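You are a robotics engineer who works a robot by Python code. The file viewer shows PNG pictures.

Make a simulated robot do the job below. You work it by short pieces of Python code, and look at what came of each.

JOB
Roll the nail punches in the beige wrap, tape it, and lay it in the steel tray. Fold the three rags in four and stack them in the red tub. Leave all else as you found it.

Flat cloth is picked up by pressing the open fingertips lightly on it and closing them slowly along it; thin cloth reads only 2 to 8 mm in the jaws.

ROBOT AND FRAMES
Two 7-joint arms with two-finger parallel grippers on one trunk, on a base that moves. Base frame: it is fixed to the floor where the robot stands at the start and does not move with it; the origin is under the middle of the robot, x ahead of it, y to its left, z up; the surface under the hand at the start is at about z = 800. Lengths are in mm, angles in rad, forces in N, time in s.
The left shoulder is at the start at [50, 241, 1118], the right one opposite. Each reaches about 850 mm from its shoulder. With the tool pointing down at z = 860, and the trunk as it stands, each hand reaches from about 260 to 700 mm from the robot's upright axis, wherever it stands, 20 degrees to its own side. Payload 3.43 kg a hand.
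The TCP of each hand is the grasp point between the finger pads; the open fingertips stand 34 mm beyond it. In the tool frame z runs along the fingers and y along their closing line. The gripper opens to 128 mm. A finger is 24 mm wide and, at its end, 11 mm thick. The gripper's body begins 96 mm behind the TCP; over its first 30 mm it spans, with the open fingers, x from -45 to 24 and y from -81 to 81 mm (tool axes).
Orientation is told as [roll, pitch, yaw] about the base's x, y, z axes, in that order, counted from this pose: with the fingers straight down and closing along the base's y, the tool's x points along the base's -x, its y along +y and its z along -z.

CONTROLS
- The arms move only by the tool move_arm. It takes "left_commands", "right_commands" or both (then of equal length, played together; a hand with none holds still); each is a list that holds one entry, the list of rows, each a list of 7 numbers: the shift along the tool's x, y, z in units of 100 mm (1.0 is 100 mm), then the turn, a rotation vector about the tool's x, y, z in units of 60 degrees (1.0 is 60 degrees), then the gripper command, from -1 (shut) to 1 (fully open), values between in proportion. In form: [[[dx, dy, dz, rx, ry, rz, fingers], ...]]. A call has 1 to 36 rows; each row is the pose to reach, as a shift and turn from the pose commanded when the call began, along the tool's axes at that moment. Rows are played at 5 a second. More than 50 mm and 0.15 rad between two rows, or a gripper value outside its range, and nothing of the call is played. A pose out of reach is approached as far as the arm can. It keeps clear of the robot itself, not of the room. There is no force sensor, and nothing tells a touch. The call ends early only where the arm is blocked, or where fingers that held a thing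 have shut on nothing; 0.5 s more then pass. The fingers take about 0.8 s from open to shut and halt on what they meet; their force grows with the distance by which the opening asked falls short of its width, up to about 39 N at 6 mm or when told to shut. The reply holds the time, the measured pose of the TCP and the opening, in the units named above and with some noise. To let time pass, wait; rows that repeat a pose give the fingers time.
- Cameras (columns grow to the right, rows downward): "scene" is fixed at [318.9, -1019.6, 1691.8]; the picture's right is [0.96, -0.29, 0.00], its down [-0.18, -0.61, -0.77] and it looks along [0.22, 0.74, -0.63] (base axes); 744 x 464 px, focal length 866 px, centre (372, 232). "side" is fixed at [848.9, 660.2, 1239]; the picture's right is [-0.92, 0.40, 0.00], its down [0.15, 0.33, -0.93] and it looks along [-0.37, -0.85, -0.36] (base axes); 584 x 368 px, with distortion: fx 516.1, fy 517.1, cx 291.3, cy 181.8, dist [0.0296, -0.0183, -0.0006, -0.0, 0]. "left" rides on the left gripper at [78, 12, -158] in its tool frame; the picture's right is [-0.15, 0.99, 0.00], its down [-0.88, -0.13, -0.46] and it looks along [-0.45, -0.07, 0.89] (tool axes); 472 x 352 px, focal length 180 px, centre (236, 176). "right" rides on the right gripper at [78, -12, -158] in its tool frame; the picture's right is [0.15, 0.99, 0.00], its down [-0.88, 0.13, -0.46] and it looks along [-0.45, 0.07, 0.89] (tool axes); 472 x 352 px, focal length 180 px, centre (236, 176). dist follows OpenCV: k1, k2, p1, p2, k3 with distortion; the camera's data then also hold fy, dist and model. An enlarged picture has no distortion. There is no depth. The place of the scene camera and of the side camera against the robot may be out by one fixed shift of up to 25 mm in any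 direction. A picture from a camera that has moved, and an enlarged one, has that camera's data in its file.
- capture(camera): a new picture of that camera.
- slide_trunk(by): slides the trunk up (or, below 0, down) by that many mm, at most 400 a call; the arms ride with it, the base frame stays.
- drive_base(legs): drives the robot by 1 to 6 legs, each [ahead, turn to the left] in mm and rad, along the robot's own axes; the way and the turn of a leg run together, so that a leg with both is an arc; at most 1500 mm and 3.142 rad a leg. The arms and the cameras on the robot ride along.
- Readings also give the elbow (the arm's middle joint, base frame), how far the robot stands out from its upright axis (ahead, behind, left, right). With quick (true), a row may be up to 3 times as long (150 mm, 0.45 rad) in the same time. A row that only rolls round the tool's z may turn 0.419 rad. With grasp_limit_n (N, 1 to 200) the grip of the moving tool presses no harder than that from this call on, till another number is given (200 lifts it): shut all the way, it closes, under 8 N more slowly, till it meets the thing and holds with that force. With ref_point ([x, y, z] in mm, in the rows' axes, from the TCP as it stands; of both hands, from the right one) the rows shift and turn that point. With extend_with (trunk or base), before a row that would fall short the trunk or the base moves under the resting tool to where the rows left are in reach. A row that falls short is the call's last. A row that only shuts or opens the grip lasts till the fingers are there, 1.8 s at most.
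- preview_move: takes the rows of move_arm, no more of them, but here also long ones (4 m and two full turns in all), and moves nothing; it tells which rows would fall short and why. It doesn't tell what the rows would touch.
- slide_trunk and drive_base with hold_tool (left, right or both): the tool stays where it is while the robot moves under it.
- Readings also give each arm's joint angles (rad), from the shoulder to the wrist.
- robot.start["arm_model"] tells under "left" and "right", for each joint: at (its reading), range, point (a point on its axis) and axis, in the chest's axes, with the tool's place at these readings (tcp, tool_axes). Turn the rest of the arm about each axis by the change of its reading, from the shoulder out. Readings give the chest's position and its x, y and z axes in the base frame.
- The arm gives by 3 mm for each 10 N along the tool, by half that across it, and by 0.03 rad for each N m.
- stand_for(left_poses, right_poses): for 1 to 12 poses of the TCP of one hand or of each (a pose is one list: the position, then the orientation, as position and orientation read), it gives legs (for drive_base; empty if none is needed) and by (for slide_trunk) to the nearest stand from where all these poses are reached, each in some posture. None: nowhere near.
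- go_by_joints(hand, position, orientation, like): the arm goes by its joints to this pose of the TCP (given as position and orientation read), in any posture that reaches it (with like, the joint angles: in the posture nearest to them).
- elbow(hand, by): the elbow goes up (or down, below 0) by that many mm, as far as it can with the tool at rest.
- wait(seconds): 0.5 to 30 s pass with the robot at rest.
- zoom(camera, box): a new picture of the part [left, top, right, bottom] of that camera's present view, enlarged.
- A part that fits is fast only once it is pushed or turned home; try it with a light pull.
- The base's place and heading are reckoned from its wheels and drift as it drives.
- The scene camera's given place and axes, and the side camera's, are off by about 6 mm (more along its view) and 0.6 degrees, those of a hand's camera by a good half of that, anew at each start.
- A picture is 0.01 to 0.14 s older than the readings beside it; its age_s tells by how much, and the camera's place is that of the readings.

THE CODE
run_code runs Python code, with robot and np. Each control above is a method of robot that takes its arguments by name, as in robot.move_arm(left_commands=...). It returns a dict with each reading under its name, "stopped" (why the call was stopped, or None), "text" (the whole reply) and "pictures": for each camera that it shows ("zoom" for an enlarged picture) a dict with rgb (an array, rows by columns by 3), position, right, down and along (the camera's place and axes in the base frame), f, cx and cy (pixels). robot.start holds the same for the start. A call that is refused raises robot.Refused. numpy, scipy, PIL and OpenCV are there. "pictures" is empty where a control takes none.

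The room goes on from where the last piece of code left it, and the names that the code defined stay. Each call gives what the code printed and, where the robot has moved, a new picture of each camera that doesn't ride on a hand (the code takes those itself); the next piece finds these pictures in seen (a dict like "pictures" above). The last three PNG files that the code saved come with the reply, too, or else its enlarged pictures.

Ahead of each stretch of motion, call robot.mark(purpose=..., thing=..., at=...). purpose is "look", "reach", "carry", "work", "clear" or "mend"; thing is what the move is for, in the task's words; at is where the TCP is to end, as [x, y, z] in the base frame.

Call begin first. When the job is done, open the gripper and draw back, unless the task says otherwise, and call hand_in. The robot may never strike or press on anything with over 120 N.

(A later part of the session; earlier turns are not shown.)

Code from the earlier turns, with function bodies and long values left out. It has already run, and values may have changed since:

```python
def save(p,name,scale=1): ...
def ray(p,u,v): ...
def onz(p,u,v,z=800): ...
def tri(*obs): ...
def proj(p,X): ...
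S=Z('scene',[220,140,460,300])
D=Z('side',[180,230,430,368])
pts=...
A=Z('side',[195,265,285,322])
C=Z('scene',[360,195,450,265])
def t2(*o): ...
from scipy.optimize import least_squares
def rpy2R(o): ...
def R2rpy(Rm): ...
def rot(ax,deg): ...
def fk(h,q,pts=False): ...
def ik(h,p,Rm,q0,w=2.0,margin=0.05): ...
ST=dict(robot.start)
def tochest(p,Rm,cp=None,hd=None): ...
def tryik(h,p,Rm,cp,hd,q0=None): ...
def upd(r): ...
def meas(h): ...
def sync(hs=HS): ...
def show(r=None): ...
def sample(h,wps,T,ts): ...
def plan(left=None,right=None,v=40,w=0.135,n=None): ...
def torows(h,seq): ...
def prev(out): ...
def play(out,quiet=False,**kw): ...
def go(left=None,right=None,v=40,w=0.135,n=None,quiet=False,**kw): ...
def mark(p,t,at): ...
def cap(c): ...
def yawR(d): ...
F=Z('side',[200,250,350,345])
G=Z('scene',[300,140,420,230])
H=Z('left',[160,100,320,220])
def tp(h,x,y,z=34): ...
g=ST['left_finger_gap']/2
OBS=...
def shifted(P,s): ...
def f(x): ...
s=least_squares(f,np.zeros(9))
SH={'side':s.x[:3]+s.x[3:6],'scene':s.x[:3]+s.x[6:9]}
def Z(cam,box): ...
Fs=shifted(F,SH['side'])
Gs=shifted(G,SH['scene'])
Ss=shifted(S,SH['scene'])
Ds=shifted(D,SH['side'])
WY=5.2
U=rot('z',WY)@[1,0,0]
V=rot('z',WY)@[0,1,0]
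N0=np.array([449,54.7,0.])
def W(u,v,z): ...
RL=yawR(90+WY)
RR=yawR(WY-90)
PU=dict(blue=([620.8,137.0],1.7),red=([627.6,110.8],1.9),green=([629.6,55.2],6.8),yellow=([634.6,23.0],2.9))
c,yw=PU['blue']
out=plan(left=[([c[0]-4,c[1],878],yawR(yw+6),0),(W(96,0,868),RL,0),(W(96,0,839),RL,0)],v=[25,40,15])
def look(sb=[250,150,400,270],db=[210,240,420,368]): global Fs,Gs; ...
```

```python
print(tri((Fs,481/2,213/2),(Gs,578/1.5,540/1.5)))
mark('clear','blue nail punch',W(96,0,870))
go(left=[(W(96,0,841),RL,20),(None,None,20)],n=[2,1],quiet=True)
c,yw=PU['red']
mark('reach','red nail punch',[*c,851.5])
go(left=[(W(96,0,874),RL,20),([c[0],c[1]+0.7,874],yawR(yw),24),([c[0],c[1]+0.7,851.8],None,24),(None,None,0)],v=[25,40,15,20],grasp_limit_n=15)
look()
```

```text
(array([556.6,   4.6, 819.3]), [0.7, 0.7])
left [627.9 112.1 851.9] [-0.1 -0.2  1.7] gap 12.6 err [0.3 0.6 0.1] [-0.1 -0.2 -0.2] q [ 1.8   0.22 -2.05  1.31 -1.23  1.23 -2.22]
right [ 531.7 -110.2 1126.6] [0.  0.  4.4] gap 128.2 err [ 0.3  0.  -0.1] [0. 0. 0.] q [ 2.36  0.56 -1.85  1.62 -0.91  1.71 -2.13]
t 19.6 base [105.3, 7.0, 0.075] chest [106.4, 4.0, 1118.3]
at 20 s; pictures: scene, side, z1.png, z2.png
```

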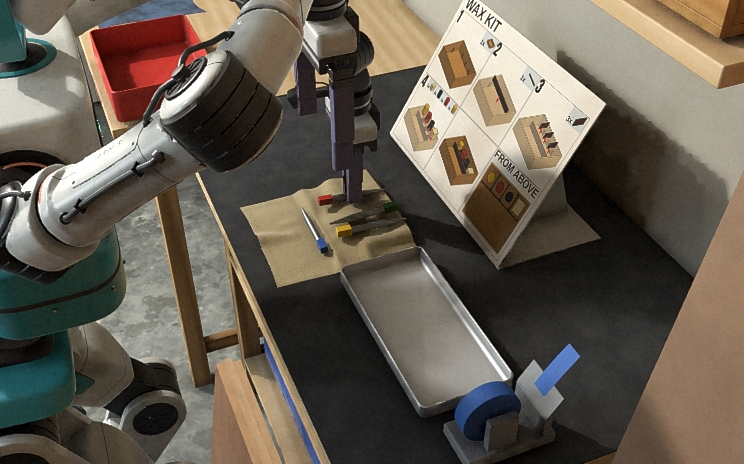

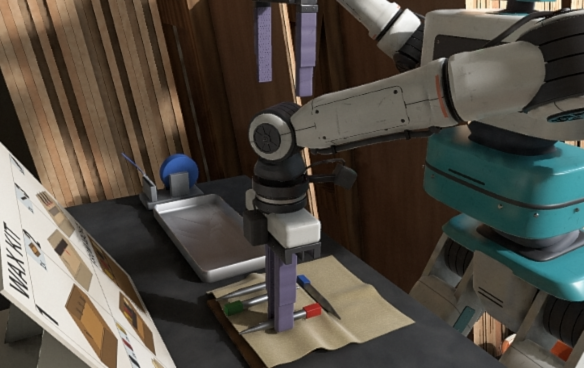

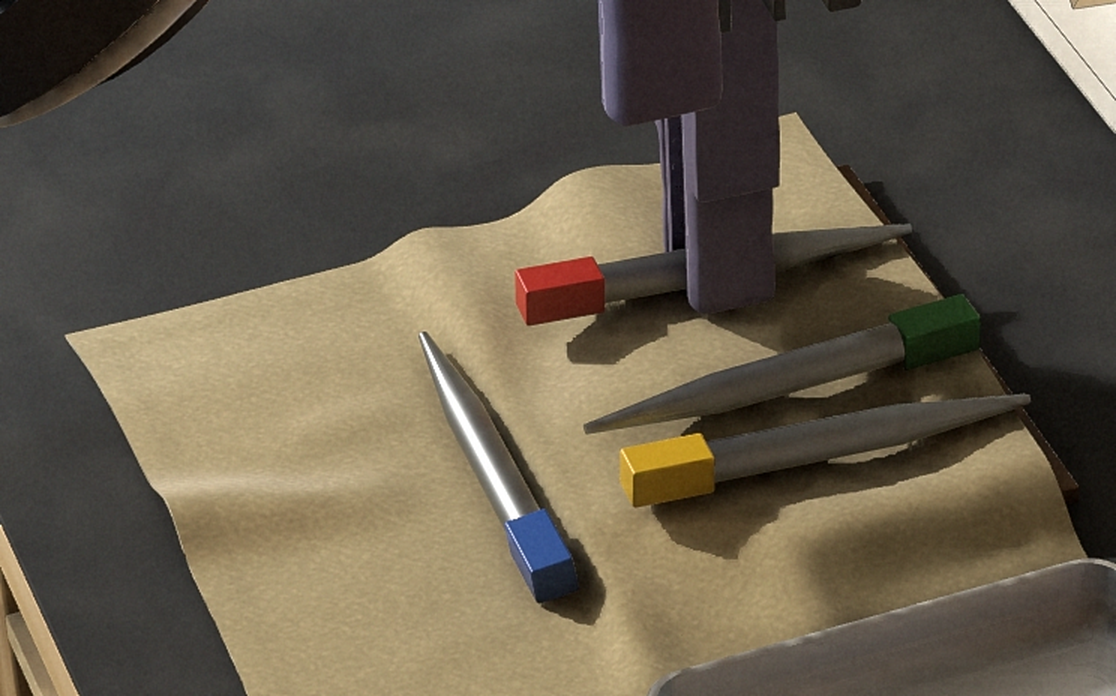

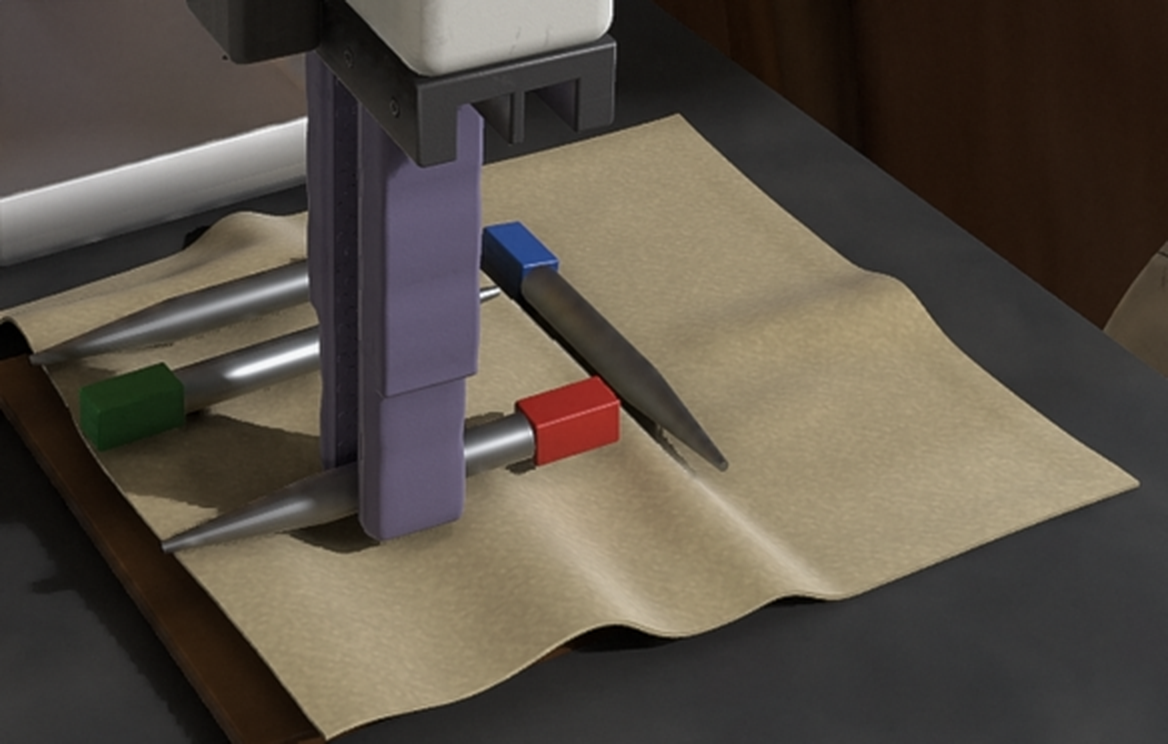

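```python
def t12(a,b): return tri((Gs,a[0]/1.5,a[1]/1.5),(Fs,b[0]/2,b[1]/2))
def uv(X): X=np.array(X);return np.array([(X-N0)@U,(X-N0)@V,X[2]]).round(1)
for nm,a,b in [('tip',(423,334),(724,466)),('head end far',(571,559),(484,228)),('head end near',(531,570),(518,222)),('neck far',(543,509),(526,270)),('neck near',(505,522),(557,262)),('NL',(66,336),(1139,484))]:
    X,e=t12(a,b);print(nm,X,e,uv(X))
print(uv(onz(Fs,679/2,114/2,800)))
```

```text
tip [540.8 122.7 806.7] [0.2, 0.2] [ 97.6  59.4 806.7]
head end far [554.7   3.8 813.5] [0.2, 0.2] [100.7 -60.3 813.5]
head end near [543.5   3.4 812.6] [0.0, 0.0] [ 89.5 -59.7 812.6]
neck far [552.7  27.8 812.8] [0.3, 0.3] [100.8 -36.2 812.8]
neck near [541.8  26.2 811.9] [0.1, 0.1] [ 89.8 -36.8 811.9]
NL [441.3 162.7 798.7] [0.0, 0.0] [  2.1 108.3 798.7]
[   1.3 -109.   800. ]
at 20 s; pictures: none, as the robot has not moved
```

```python
c,yw=PU['red']
mark('carry','red nail punch',W(69.5,0,837))
go(left=[([c[0]-4,c[1],878],yawR(yw+6),0),(W(69.5,0,866),RL,0),(W(69.5,0,837.2),RL,0)],v=[25,40,12])
mark('clear','red nail punch',W(69.5,0,870))
go(left=[(None,None,16),(None,None,16)],n=[1,1])
c,yw=PU['green']
mark('reach','green nail punch',[*c,851.8])
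go(left=[(W(69.5,0,872),RL,16),([c[0],c[1],874],yawR(yw),24),([c[0],c[1],851.8],None,24),(None,None,0)],v=[25,40,15,20],grasp_limit_n=15)
look()
```

```text
left [518.5  61.4 837.1] [-0.2  0.1 95.3] gap 12.6 err [ 0.3  0.4 -0.1] [-0.1 -0.2  0.1] q [ 2.02  0.11 -2.25  1.73 -1.13  0.94 -0.24]
right [ 531.7 -110.2 1126.6] [0.  0.  4.4] gap 128.2 err [ 0.3  0.  -0.1] [0. 0. 0.] q [ 2.36  0.56 -1.85  1.62 -0.91  1.71 -2.13]
t 23.4 base [105.3, 7.0, 0.075] chest [106.4, 4.0, 1118.8]
left [518.4  61.4 837. ] [-0.2  0.1 95.3] gap 16.6 err [ 0.2  0.4 -0.2] [-0.1 -0.2  0.1] q [ 2.02  0.11 -2.25  1.73 -1.13  0.94 -0.24]
right [ 531.7 -110.2 1126.6] [0.  0.  4.4] gap 128.2 err [ 0.3  0.  -0.1] [0. 0. 0.] q [ 2.36  0.56 -1.85  1.62 -0.91  1.71 -2.13]
t 24.2 base [105.3, 7.0, 0.075] chest [106.4, 4.0, 1118.8]
left [629.7  55.5 851.6] [ 0.  -0.2  6.6] gap 12.6 err [ 0.1  0.3 -0.2] [ 0.  -0.2 -0.2] q [ 1.77  0.07 -2.    1.18 -1.22  1.26 -2.09]
right [ 531.7 -110.2 1126.6] [0.  0.  4.4] gap 128.2 err [ 0.3  0.  -0.1] [0. 0. 0.] q [ 2.36  0.56 -1.85  1.62 -0.91  1.71 -2.13]
t 28.9 base [105.3, 7.0, 0.075] chest [106.4, 4.0, 1118.6]
at 29 s; pictures: scene, side, z1.png, z2.png
```

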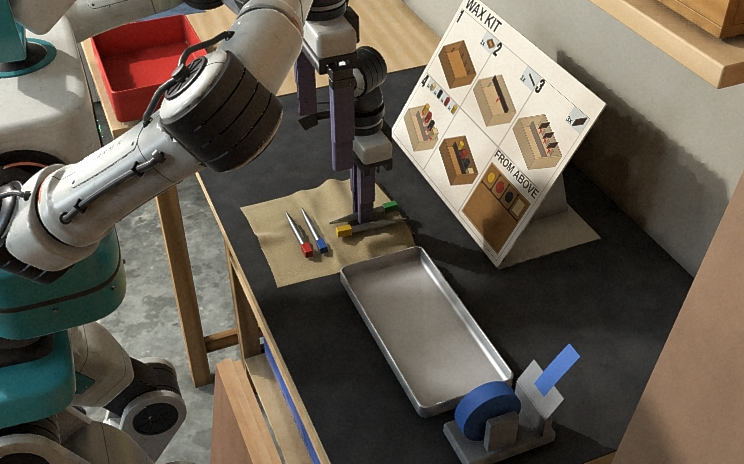

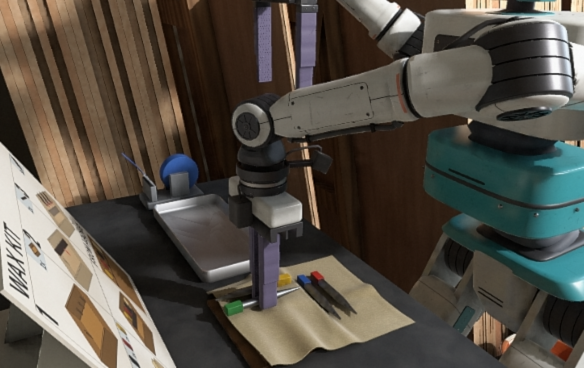

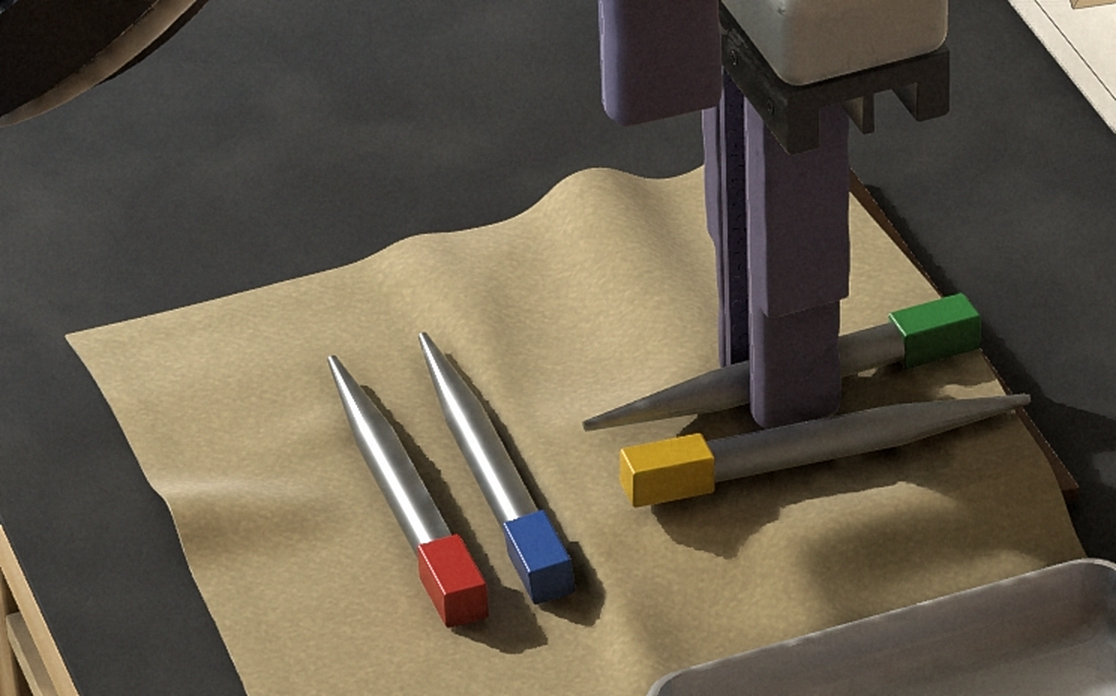

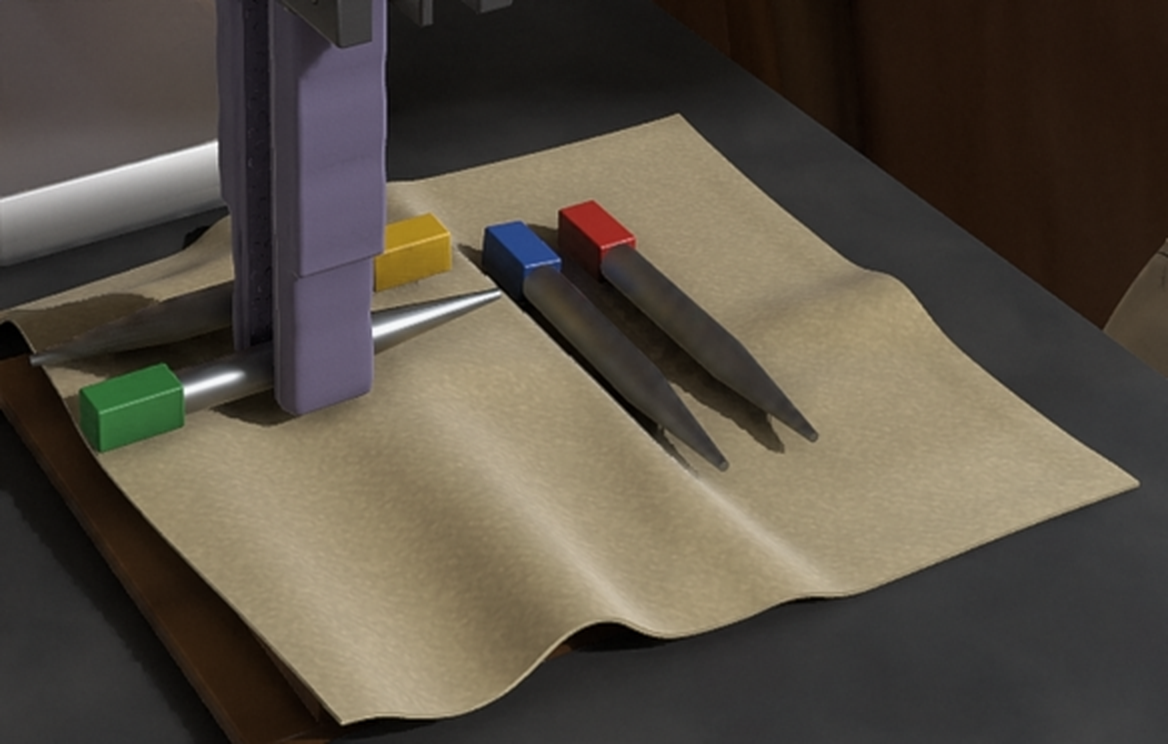

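```python
c,yw=PU['green']
mark('carry','green nail punch',W(82.3,0,847))
go(left=[([c[0]-4,c[1],878],yawR(yw+6),0),(W(82.3,0,868),RL,0),(W(82.3,0,847),RL,0)],v=[25,40,12])
mark('clear','green nail punch',W(82.3,0,870))
go(left=[(None,None,18),(None,None,18)],n=[1,1],quiet=True)
c,yw=PU['yellow']
mark('reach','yellow nail punch',[*c,851.8])
go(left=[(W(82.3,0,872),RL,18),([c[0],c[1],874],yawR(yw),26),([c[0],c[1],852],None,26),(None,None,0)],v=[25,40,15,20],grasp_limit_n=15)
look()
```

```text
left [532.1  62.1 848.3] [ 0.   0.  95.3] gap 12.6 err [ 1.1 -0.1  1.3] [0.  0.  0.1] q [ 2.03  0.12 -2.23  1.68 -1.1   0.98 -0.3 ]
right [ 531.7 -110.1 1126.7] [0.  0.  4.4] gap 128.2 err [0.3 0.1 0. ] [0. 0. 0.] q [ 2.36  0.56 -1.85  1.62 -0.9   1.71 -2.13]
t 32.2 base [105.3, 7.0, 0.075] chest [106.4, 4.0, 1117.7]
left [635.4  23.3 851.5] [0.2 0.  2.8] gap 12.6 err [ 0.8  0.3 -0.5] [ 0.2  0.  -0.1] q [ 1.74 -0.04 -1.99  1.05 -1.2   1.3  -2.17]
right [ 531.7 -110.2 1126.5] [0.  0.  4.4] gap 128.2 err [ 0.3  0.  -0.2] [0. 0. 0.] q [ 2.36  0.56 -1.85  1.62 -0.91  1.71 -2.13]
t 37.5 base [105.3, 7.0, 0.075] chest [106.4, 4.0, 1118.5]
at 38 s; pictures: scene, side, z1.png, z2.png
```

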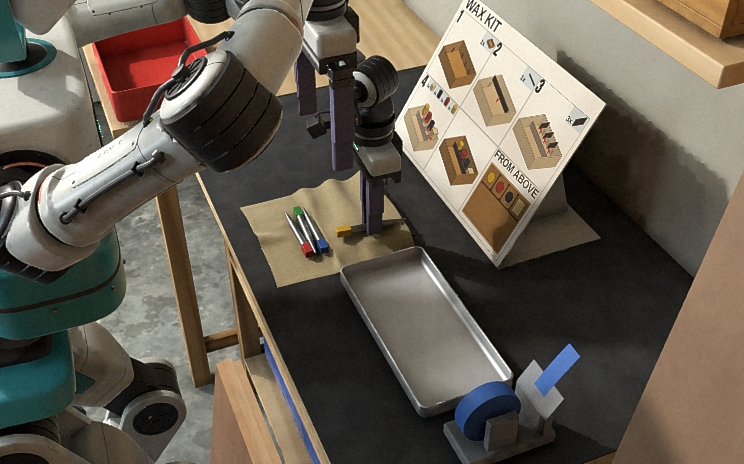

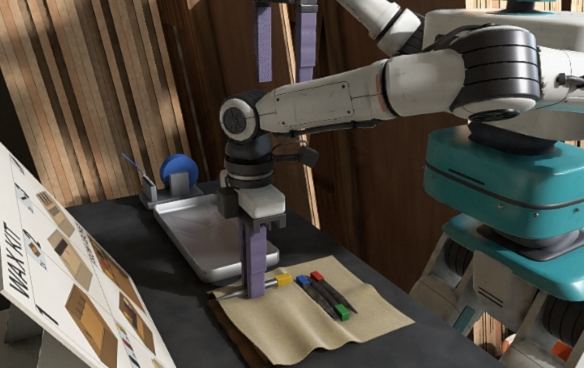

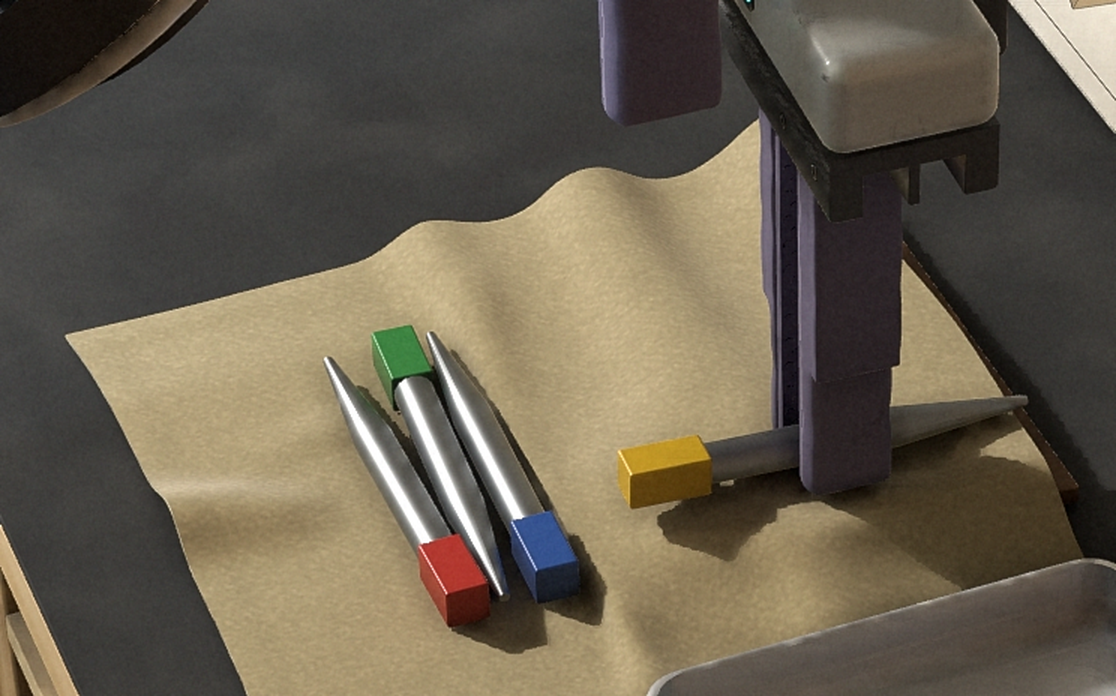

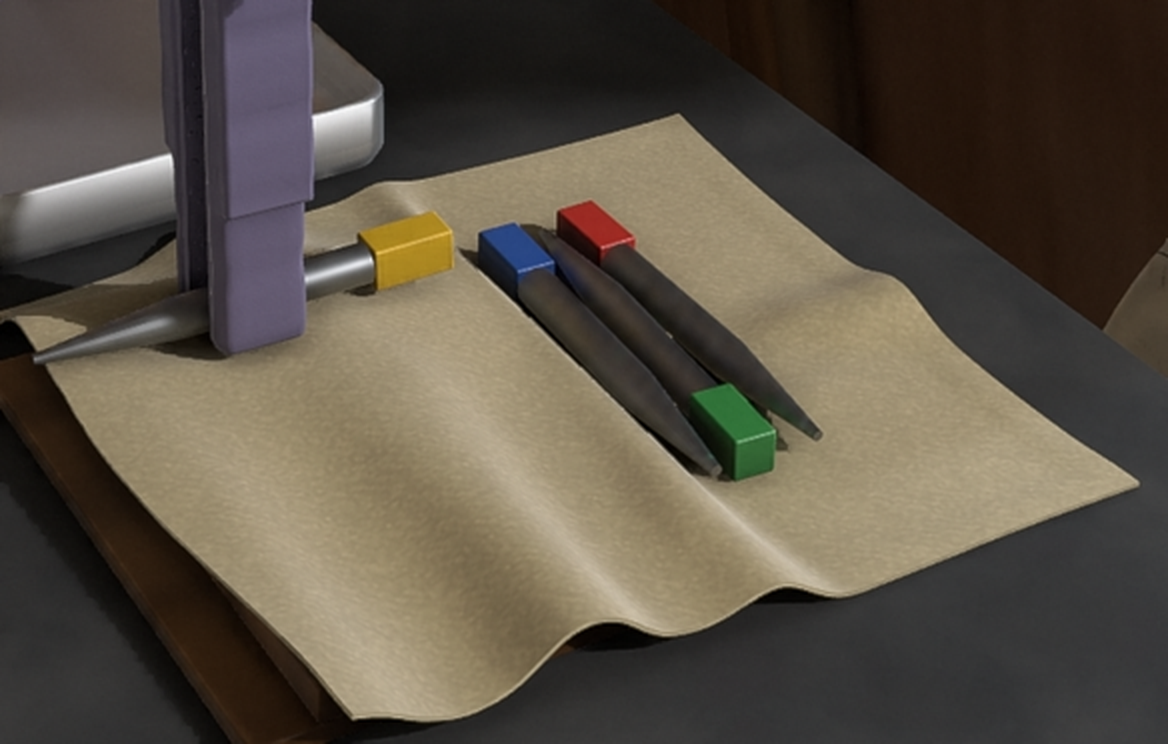

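```python
for nm,a,b in [('btip',(432,333),(715,473)),('rtip',(327,358),(818,436)),('ghead end',(410,326),(737,443)),('ghead end2',(373,333),(775,431)),('bhead',(578,559),(479,229)),('rhead',(447,590),(592,201))]:
    X,e=t12(a,b);print(nm,X,e,uv(X))
c,yw=PU['yellow']
mark('carry','yellow nail punch',W(89.5,0,850))
go(left=[([c[0]-4,c[1],880],yawR(yw+6),0),(W(89.5,0,874),RL,0),(W(89.5,0,850.5),RL,0)],v=[25,40,12])
look()
```

```text
btip [543.7 123.4 805.9] [0.3, 0.3] [100.5  59.8 805.9]
rtip [511.6 120.4 806. ] [0.3, 0.3] [ 68.3  59.8 806. ]
ghead end [536.7 121.4 811.6] [0.0, 0.0] [ 93.4  58.5 811.6]
ghead end2 [525.4 121.1 811.8] [0.1, 0.1] [ 82.1  59.2 811.8]
bhead [556.4   3.5 813.4] [0.4, 0.4] [102.3 -60.7 813.4]
rhead [519.1   1.8 812.7] [0.3, 0.3] [ 65.  -59.  812.7]
left [538.8  63.  849.8] [-0.1 -0.1 95.2] gap 12.6 err [ 0.7  0.2 -0.7] [ 0.1 -0.1  0. ] q [ 2.01  0.12 -2.22  1.65 -1.11  1.01 -0.31]
right [ 531.8 -110.2 1126.5] [0.  0.  4.4] gap 128.2 err [ 0.4  0.  -0.2] [0. 0. 0.] q [ 2.36  0.56 -1.85  1.62 -0.91  1.71 -2.13]
t 41.1 base [105.3, 7.0, 0.075] chest [106.5, 4.0, 1118.1]
at 41 s; pictures: scene, side, z1.png, z2.png
```

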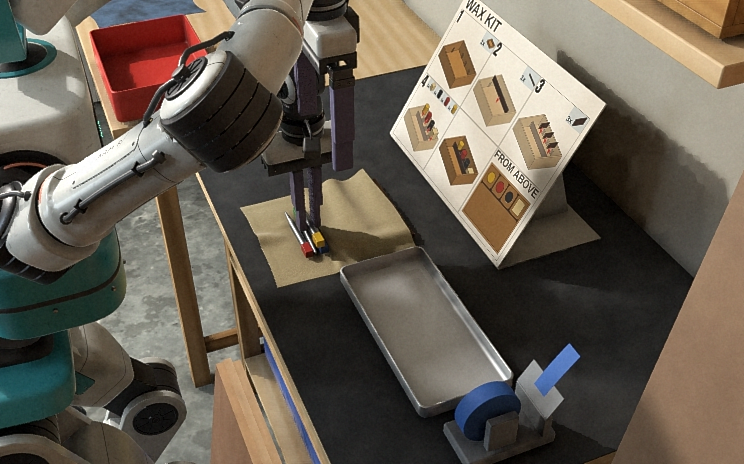

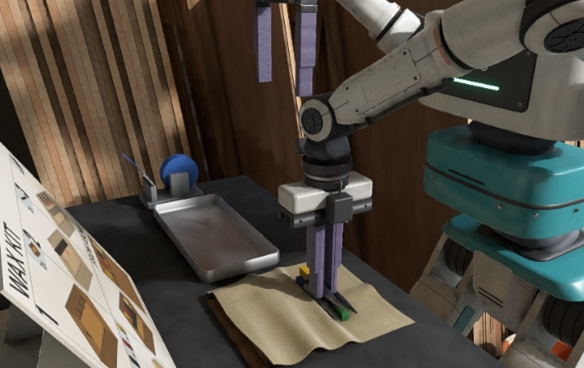

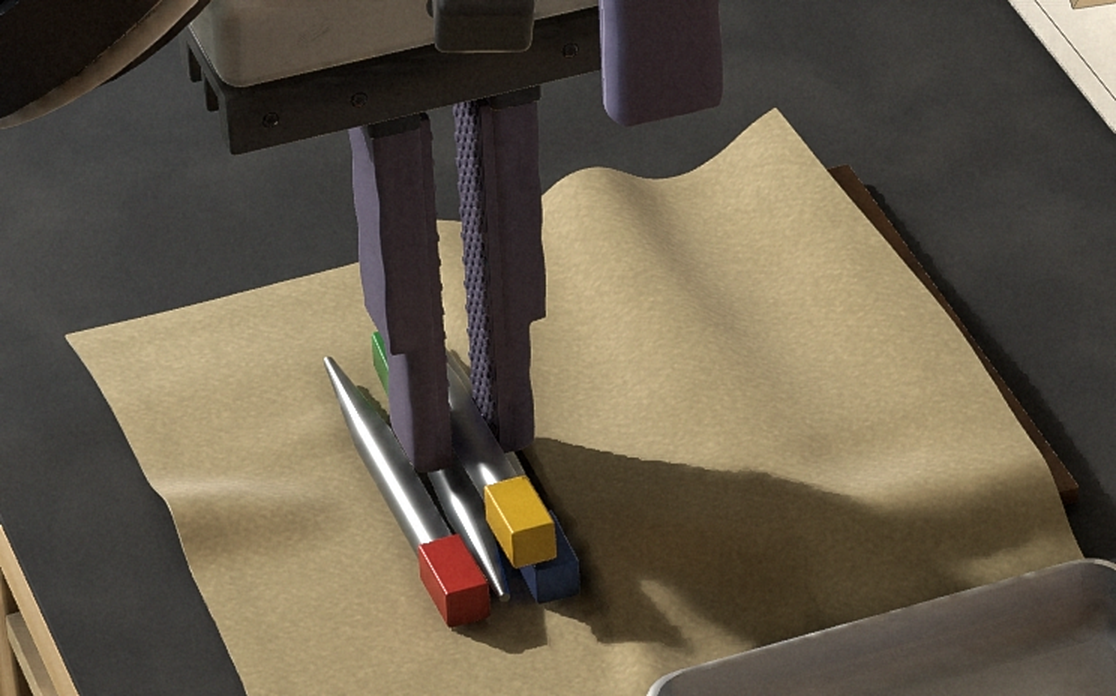

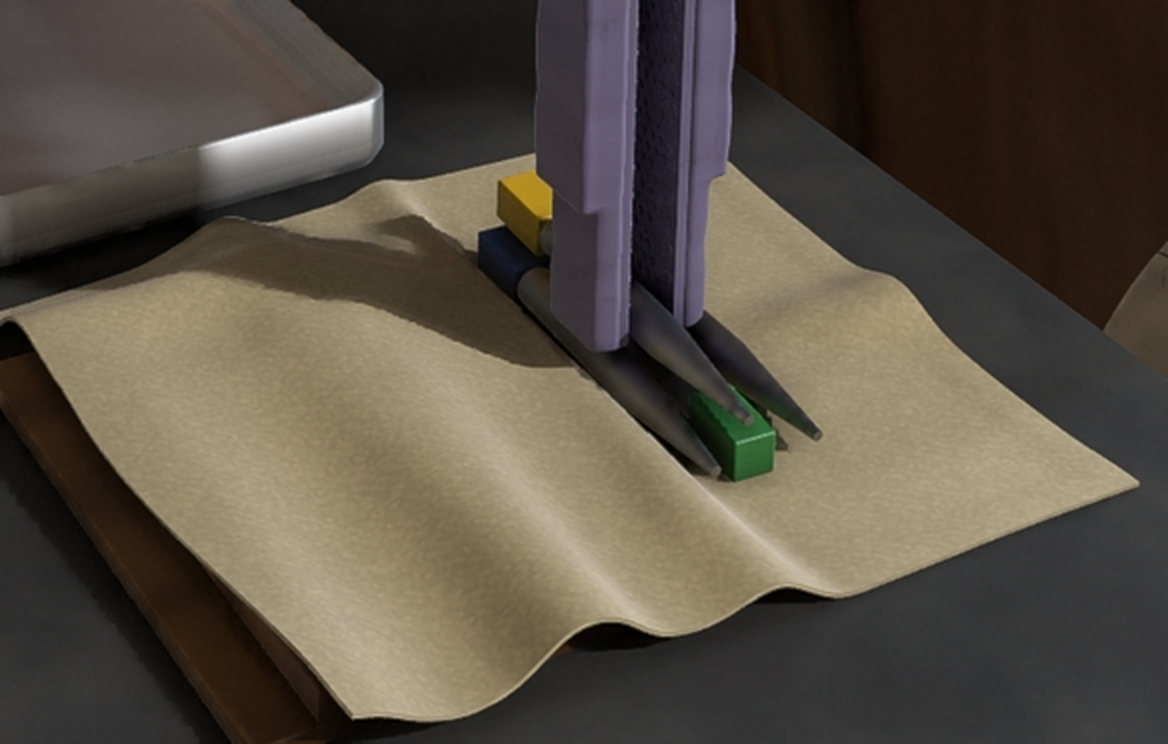

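```python
def PR(h,tilt=0,out=0):
    return rot(V,tilt)@rot(U,-out if h=='left' else out)@(RL if h=='left' else RR)
def TP(h,u,v,z,tilt=0,out=0,gap=None):
    Rm=PR(h,tilt,out);return (W(u,v,z)-34*Rm[:,2],Rm,gap)
def both(*wp,vv=78,out=9):
    return dict(left=[TP('left',u,vv,z,t,out,g) for u,z,t,g in wp],right=[TP('right',u,-vv,z,t,out,g) for u,z,t,g in wp])
mark('clear','yellow nail punch',W(89.5,0,875))
go(left=[(None,None,19),(None,None,19)],n=[1,1],quiet=True)
mark('reach','beige wrap',W(22,78,846))
out=plan(left=[TP('left',88,0,842,0,0,19),TP('left',35,70,850,0,8,28),TP('left',23,78,835,0,9,28),TP('left',23,78,812,0,9,28)],
         right=[([528,-112,1100],yawR(-5),110),TP('right',25,-125,900,0,9,40),TP('right',23,-82,845,0,9,28),TP('right',23,-78,812,0,9,28)],v=[25,40,35,20])
r=prev(out)
```

```text
17 rows: every row is in reach
at 42 s; pictures: scene, side
```

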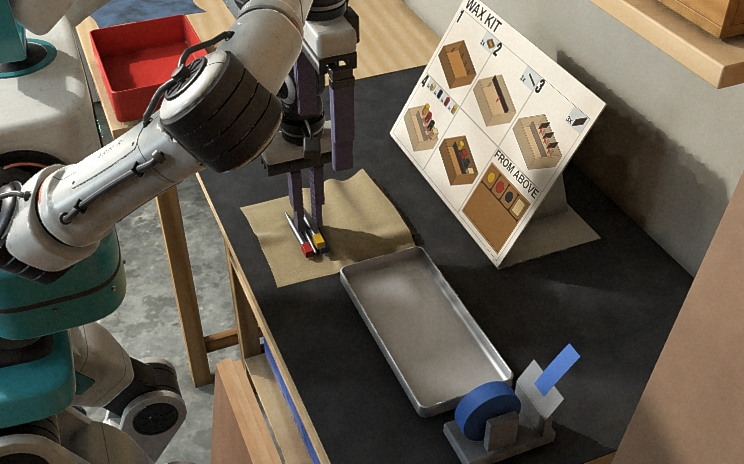

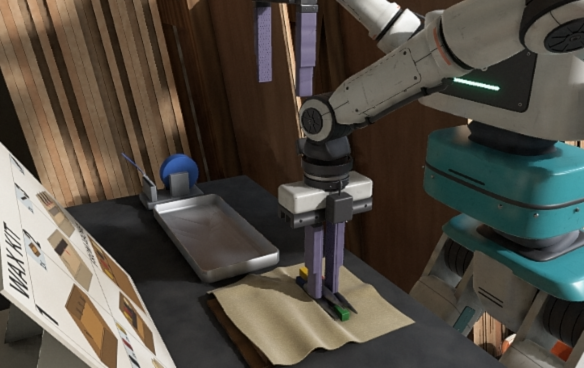

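```python
play(out)
look(sb=[215,170,365,300],db=[290,240,450,345])
o2=plan(**both((36,802,0,0),(-4,812,0,0),(5,826,5,0),(30,836,20,0),(56,832,35,0),(100,836,35,0)));prev(o2)
```

```text
left [465.4 139.4 845.5] [ 0.1  8.8 95.3] gap 27.4 err [ 1.  -0.4 -0.1] [0.2 0.1 0.1] q [ 2.02  0.58 -2.22  2.11 -1.38  0.91 -0.21]
right [479.5 -26.1 845.8] [  0.    9.2 -84.7] gap 28.4 err [0.  0.1 0.2] [0.2 0.  0.1] q [ 2.08  0.36 -2.27  2.04 -1.26  0.78 -0.19]
t 45.9 base [105.3, 7.0, 0.075] chest [106.3, 3.9, 1118.4]
9 rows: every row is in reach
at 46 s; pictures: scene, side, z1.png, z2.png
```

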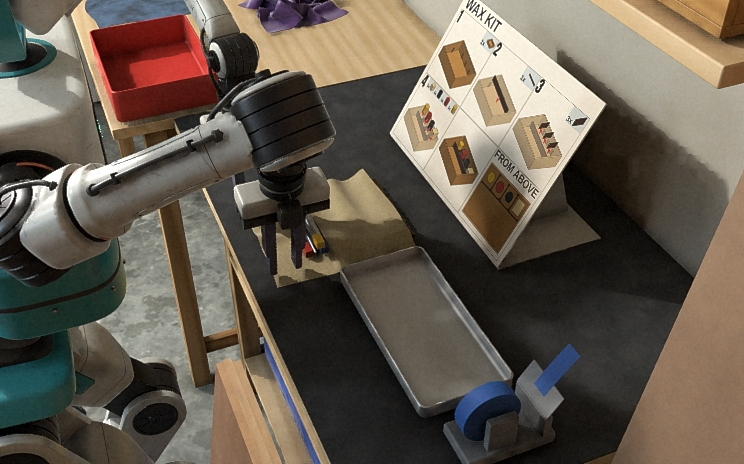

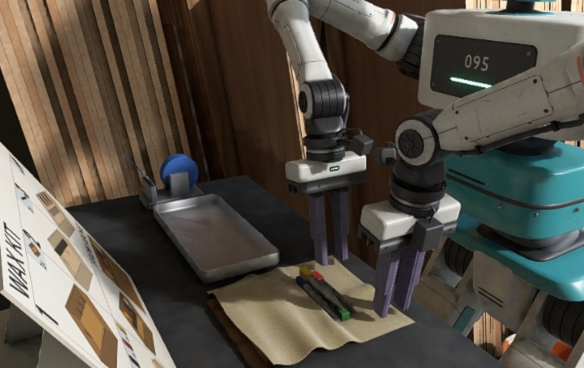

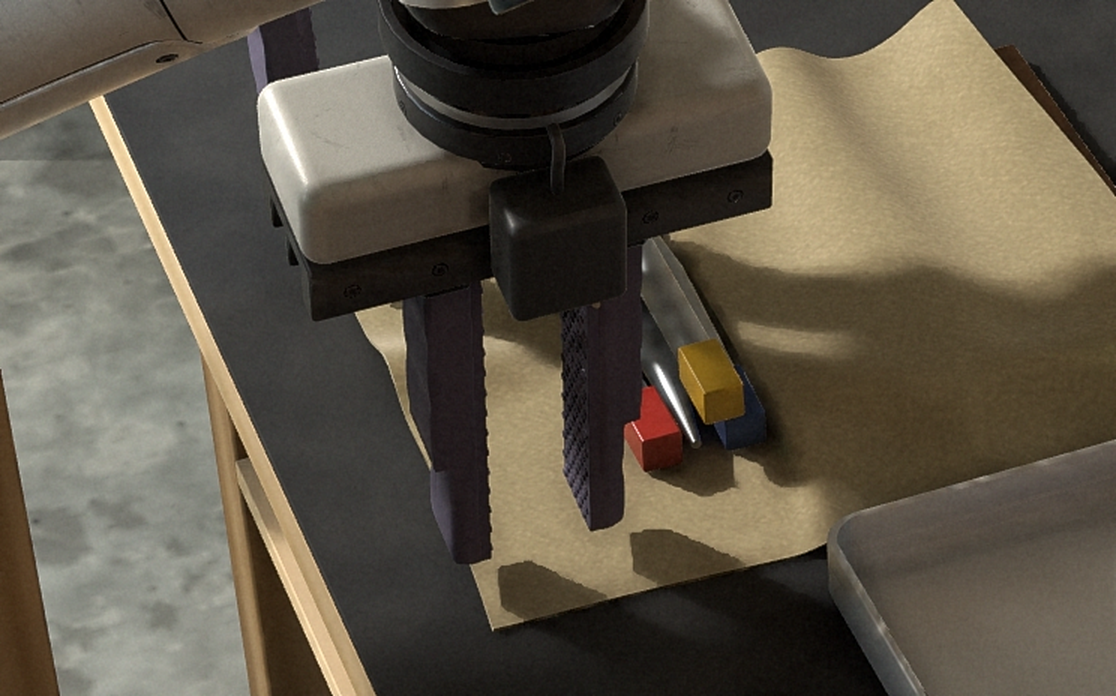

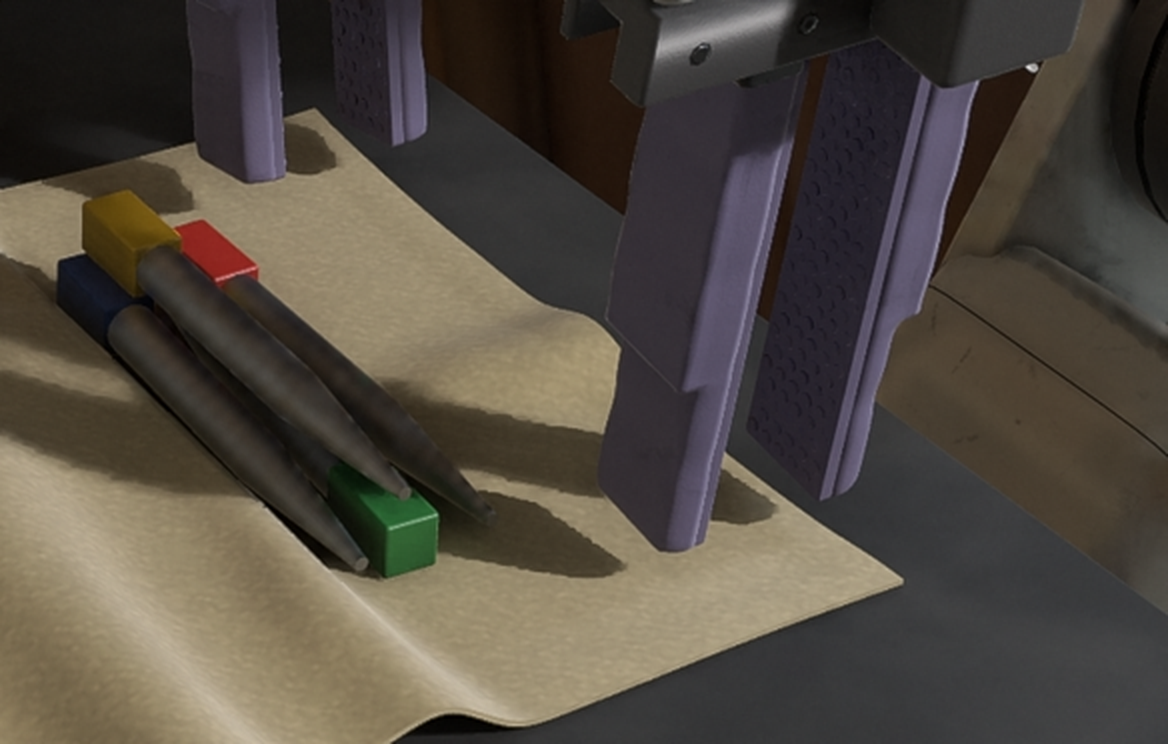

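```python
for a in [(773,498),(830,538),(726,455),(365,155),(400,190),(316,109),(903,581)]: print(uv(onz(Fs,a[0]/2,a[1]/2,799.7)))
mark('reach','beige wrap',W(24,78,835))
go(**both((24,801.5,0,28)),v=6)
```

```text
[  7.5  74.4 799.7]
[  6.3  90.9 799.7]
[  6.2  57.5 799.7]
[  2.8 -84.4 799.7]
[  4.8 -66.5 799.7]
[   0.8 -109.3  799.7]
[  2.9 109.1 799.7]
left [465.5 140.2 836.6] [ 0.2  8.7 95.2] gap 27.4 err [0.2 0.3 1.5] [ 0.3  0.3 -0. ] q [ 2.    0.57 -2.23  2.1  -1.41  0.89 -0.2 ]
right [480.2 -26.3 836.8] [  0.1   9.1 -84.6] gap 28.4 err [-0.3 -0.2  1.7] [ 0.1 -0.1  0.2] q [ 2.04  0.36 -2.26  2.03 -1.31  0.79 -0.18]
t 46.7 base [105.3, 7.0, 0.075] chest [105.9, 4.0, 1118.7]
at 47 s; pictures: scene, side
```

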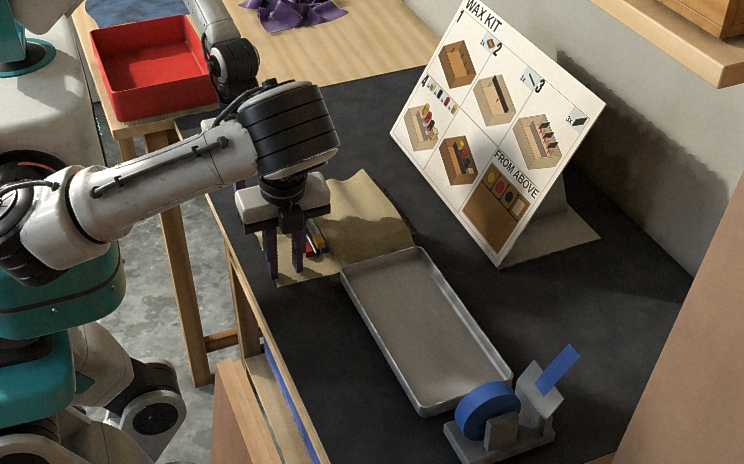

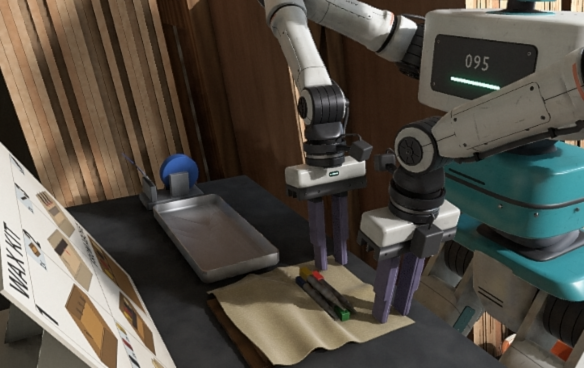

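```python
mark('work','beige wrap',W(36,78,835))
go(**both((25,801.5,0,24),(27,801.5,0,20),(29,801.5,0,16),(31,801.5,0,12),(34,801.5,0,0),(35,801.5,0,0),(35,801.5,0,0)),grasp_limit_n=25)
look(sb=[215,170,365,300],db=[290,240,450,345])
```

```text
left [474.9 140.7 836.7] [ 0.4  9.2 95.4] gap 2.2 err [-1.4 -0.1  1.6] [-0.3  0.4  0.1] q [ 1.99  0.57 -2.22  2.07 -1.38  0.9  -0.24]
right [490.2 -24.7 836.7] [ -0.2   9.  -84.8] gap 1.8 err [-1.2  0.4  1.6] [-0.   0.2  0. ] q [ 2.03  0.36 -2.25  1.99 -1.28  0.81 -0.22]
t 48.8 base [105.3, 7.0, 0.075] chest [105.4, 3.9, 1118.5]
at 49 s; pictures: scene, side, z1.png, z2.png
```

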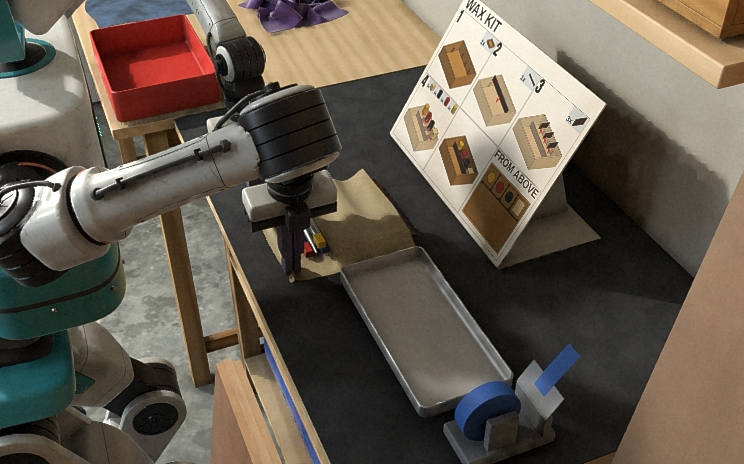

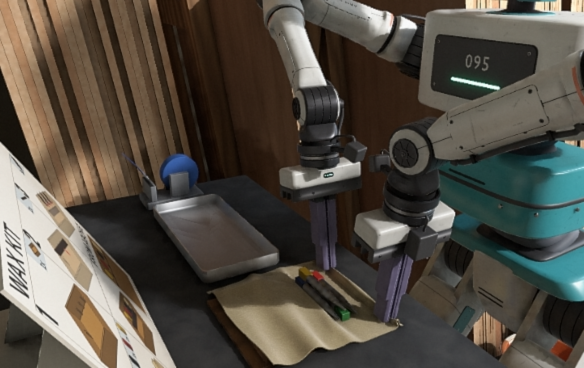

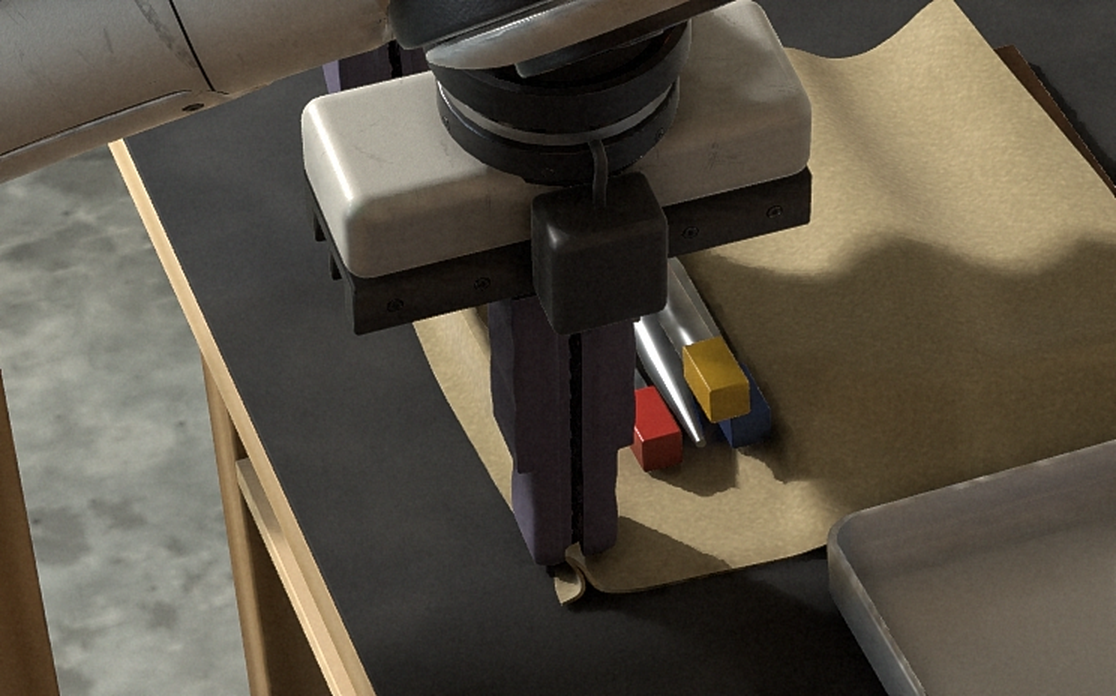

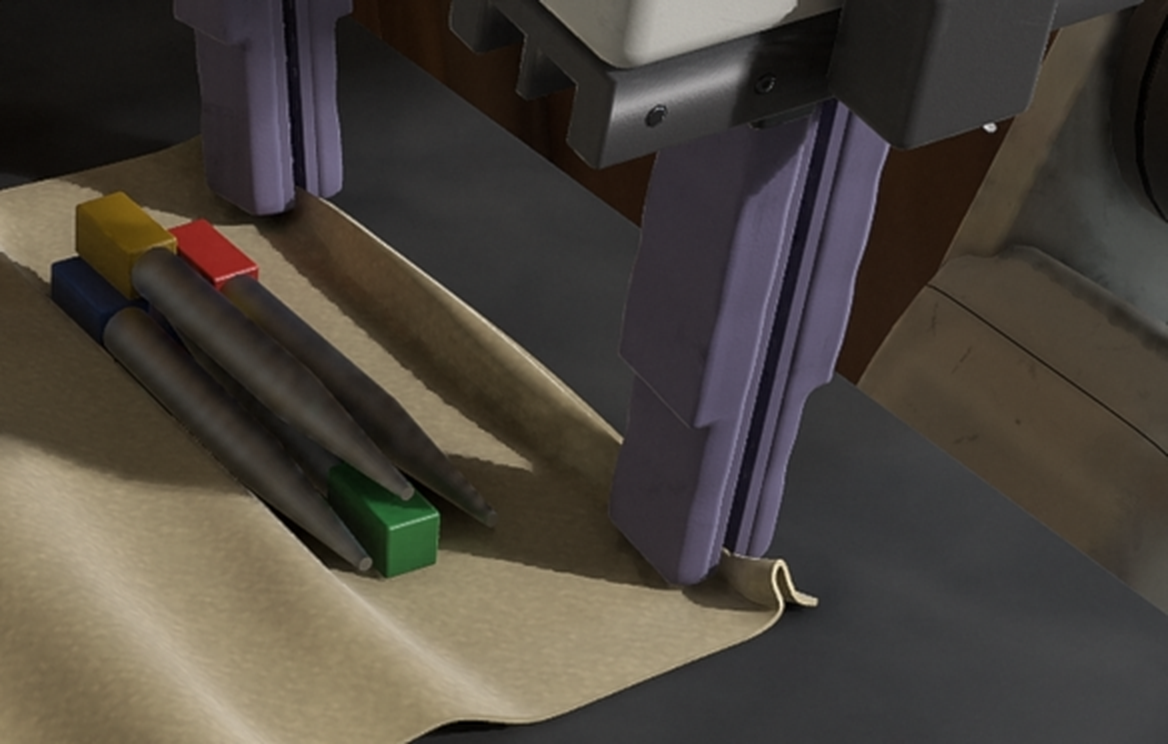

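```python
mark('work','beige wrap',W(-6,78,846))
go(**both((33,807,0,0),(-6,813,0,0),vv=78),v=[6,8])
look(sb=[215,160,425,300],db=[200,230,450,368])
```

```text
left [436.2 137.3 846.5] [ 0.1  9.2 95.3] gap 2.2 err [ 0.7  0.2 -0.1] [-0.2  0.1  0.1] q [ 2.04  0.6  -2.22  2.22 -1.45  0.89 -0.1 ]
right [450.6 -28.9 846.2] [  0.1   9.  -84.7] gap 2.2 err [ 0.  -0.1 -0.4] [ 0.  -0.1  0.1] q [ 2.09  0.37 -2.26  2.14 -1.35  0.78 -0.06]
t 50.4 base [105.3, 7.0, 0.075] chest [106.6, 4.0, 1118.4]
at 50 s; pictures: scene, side, z1.png, z2.png
```

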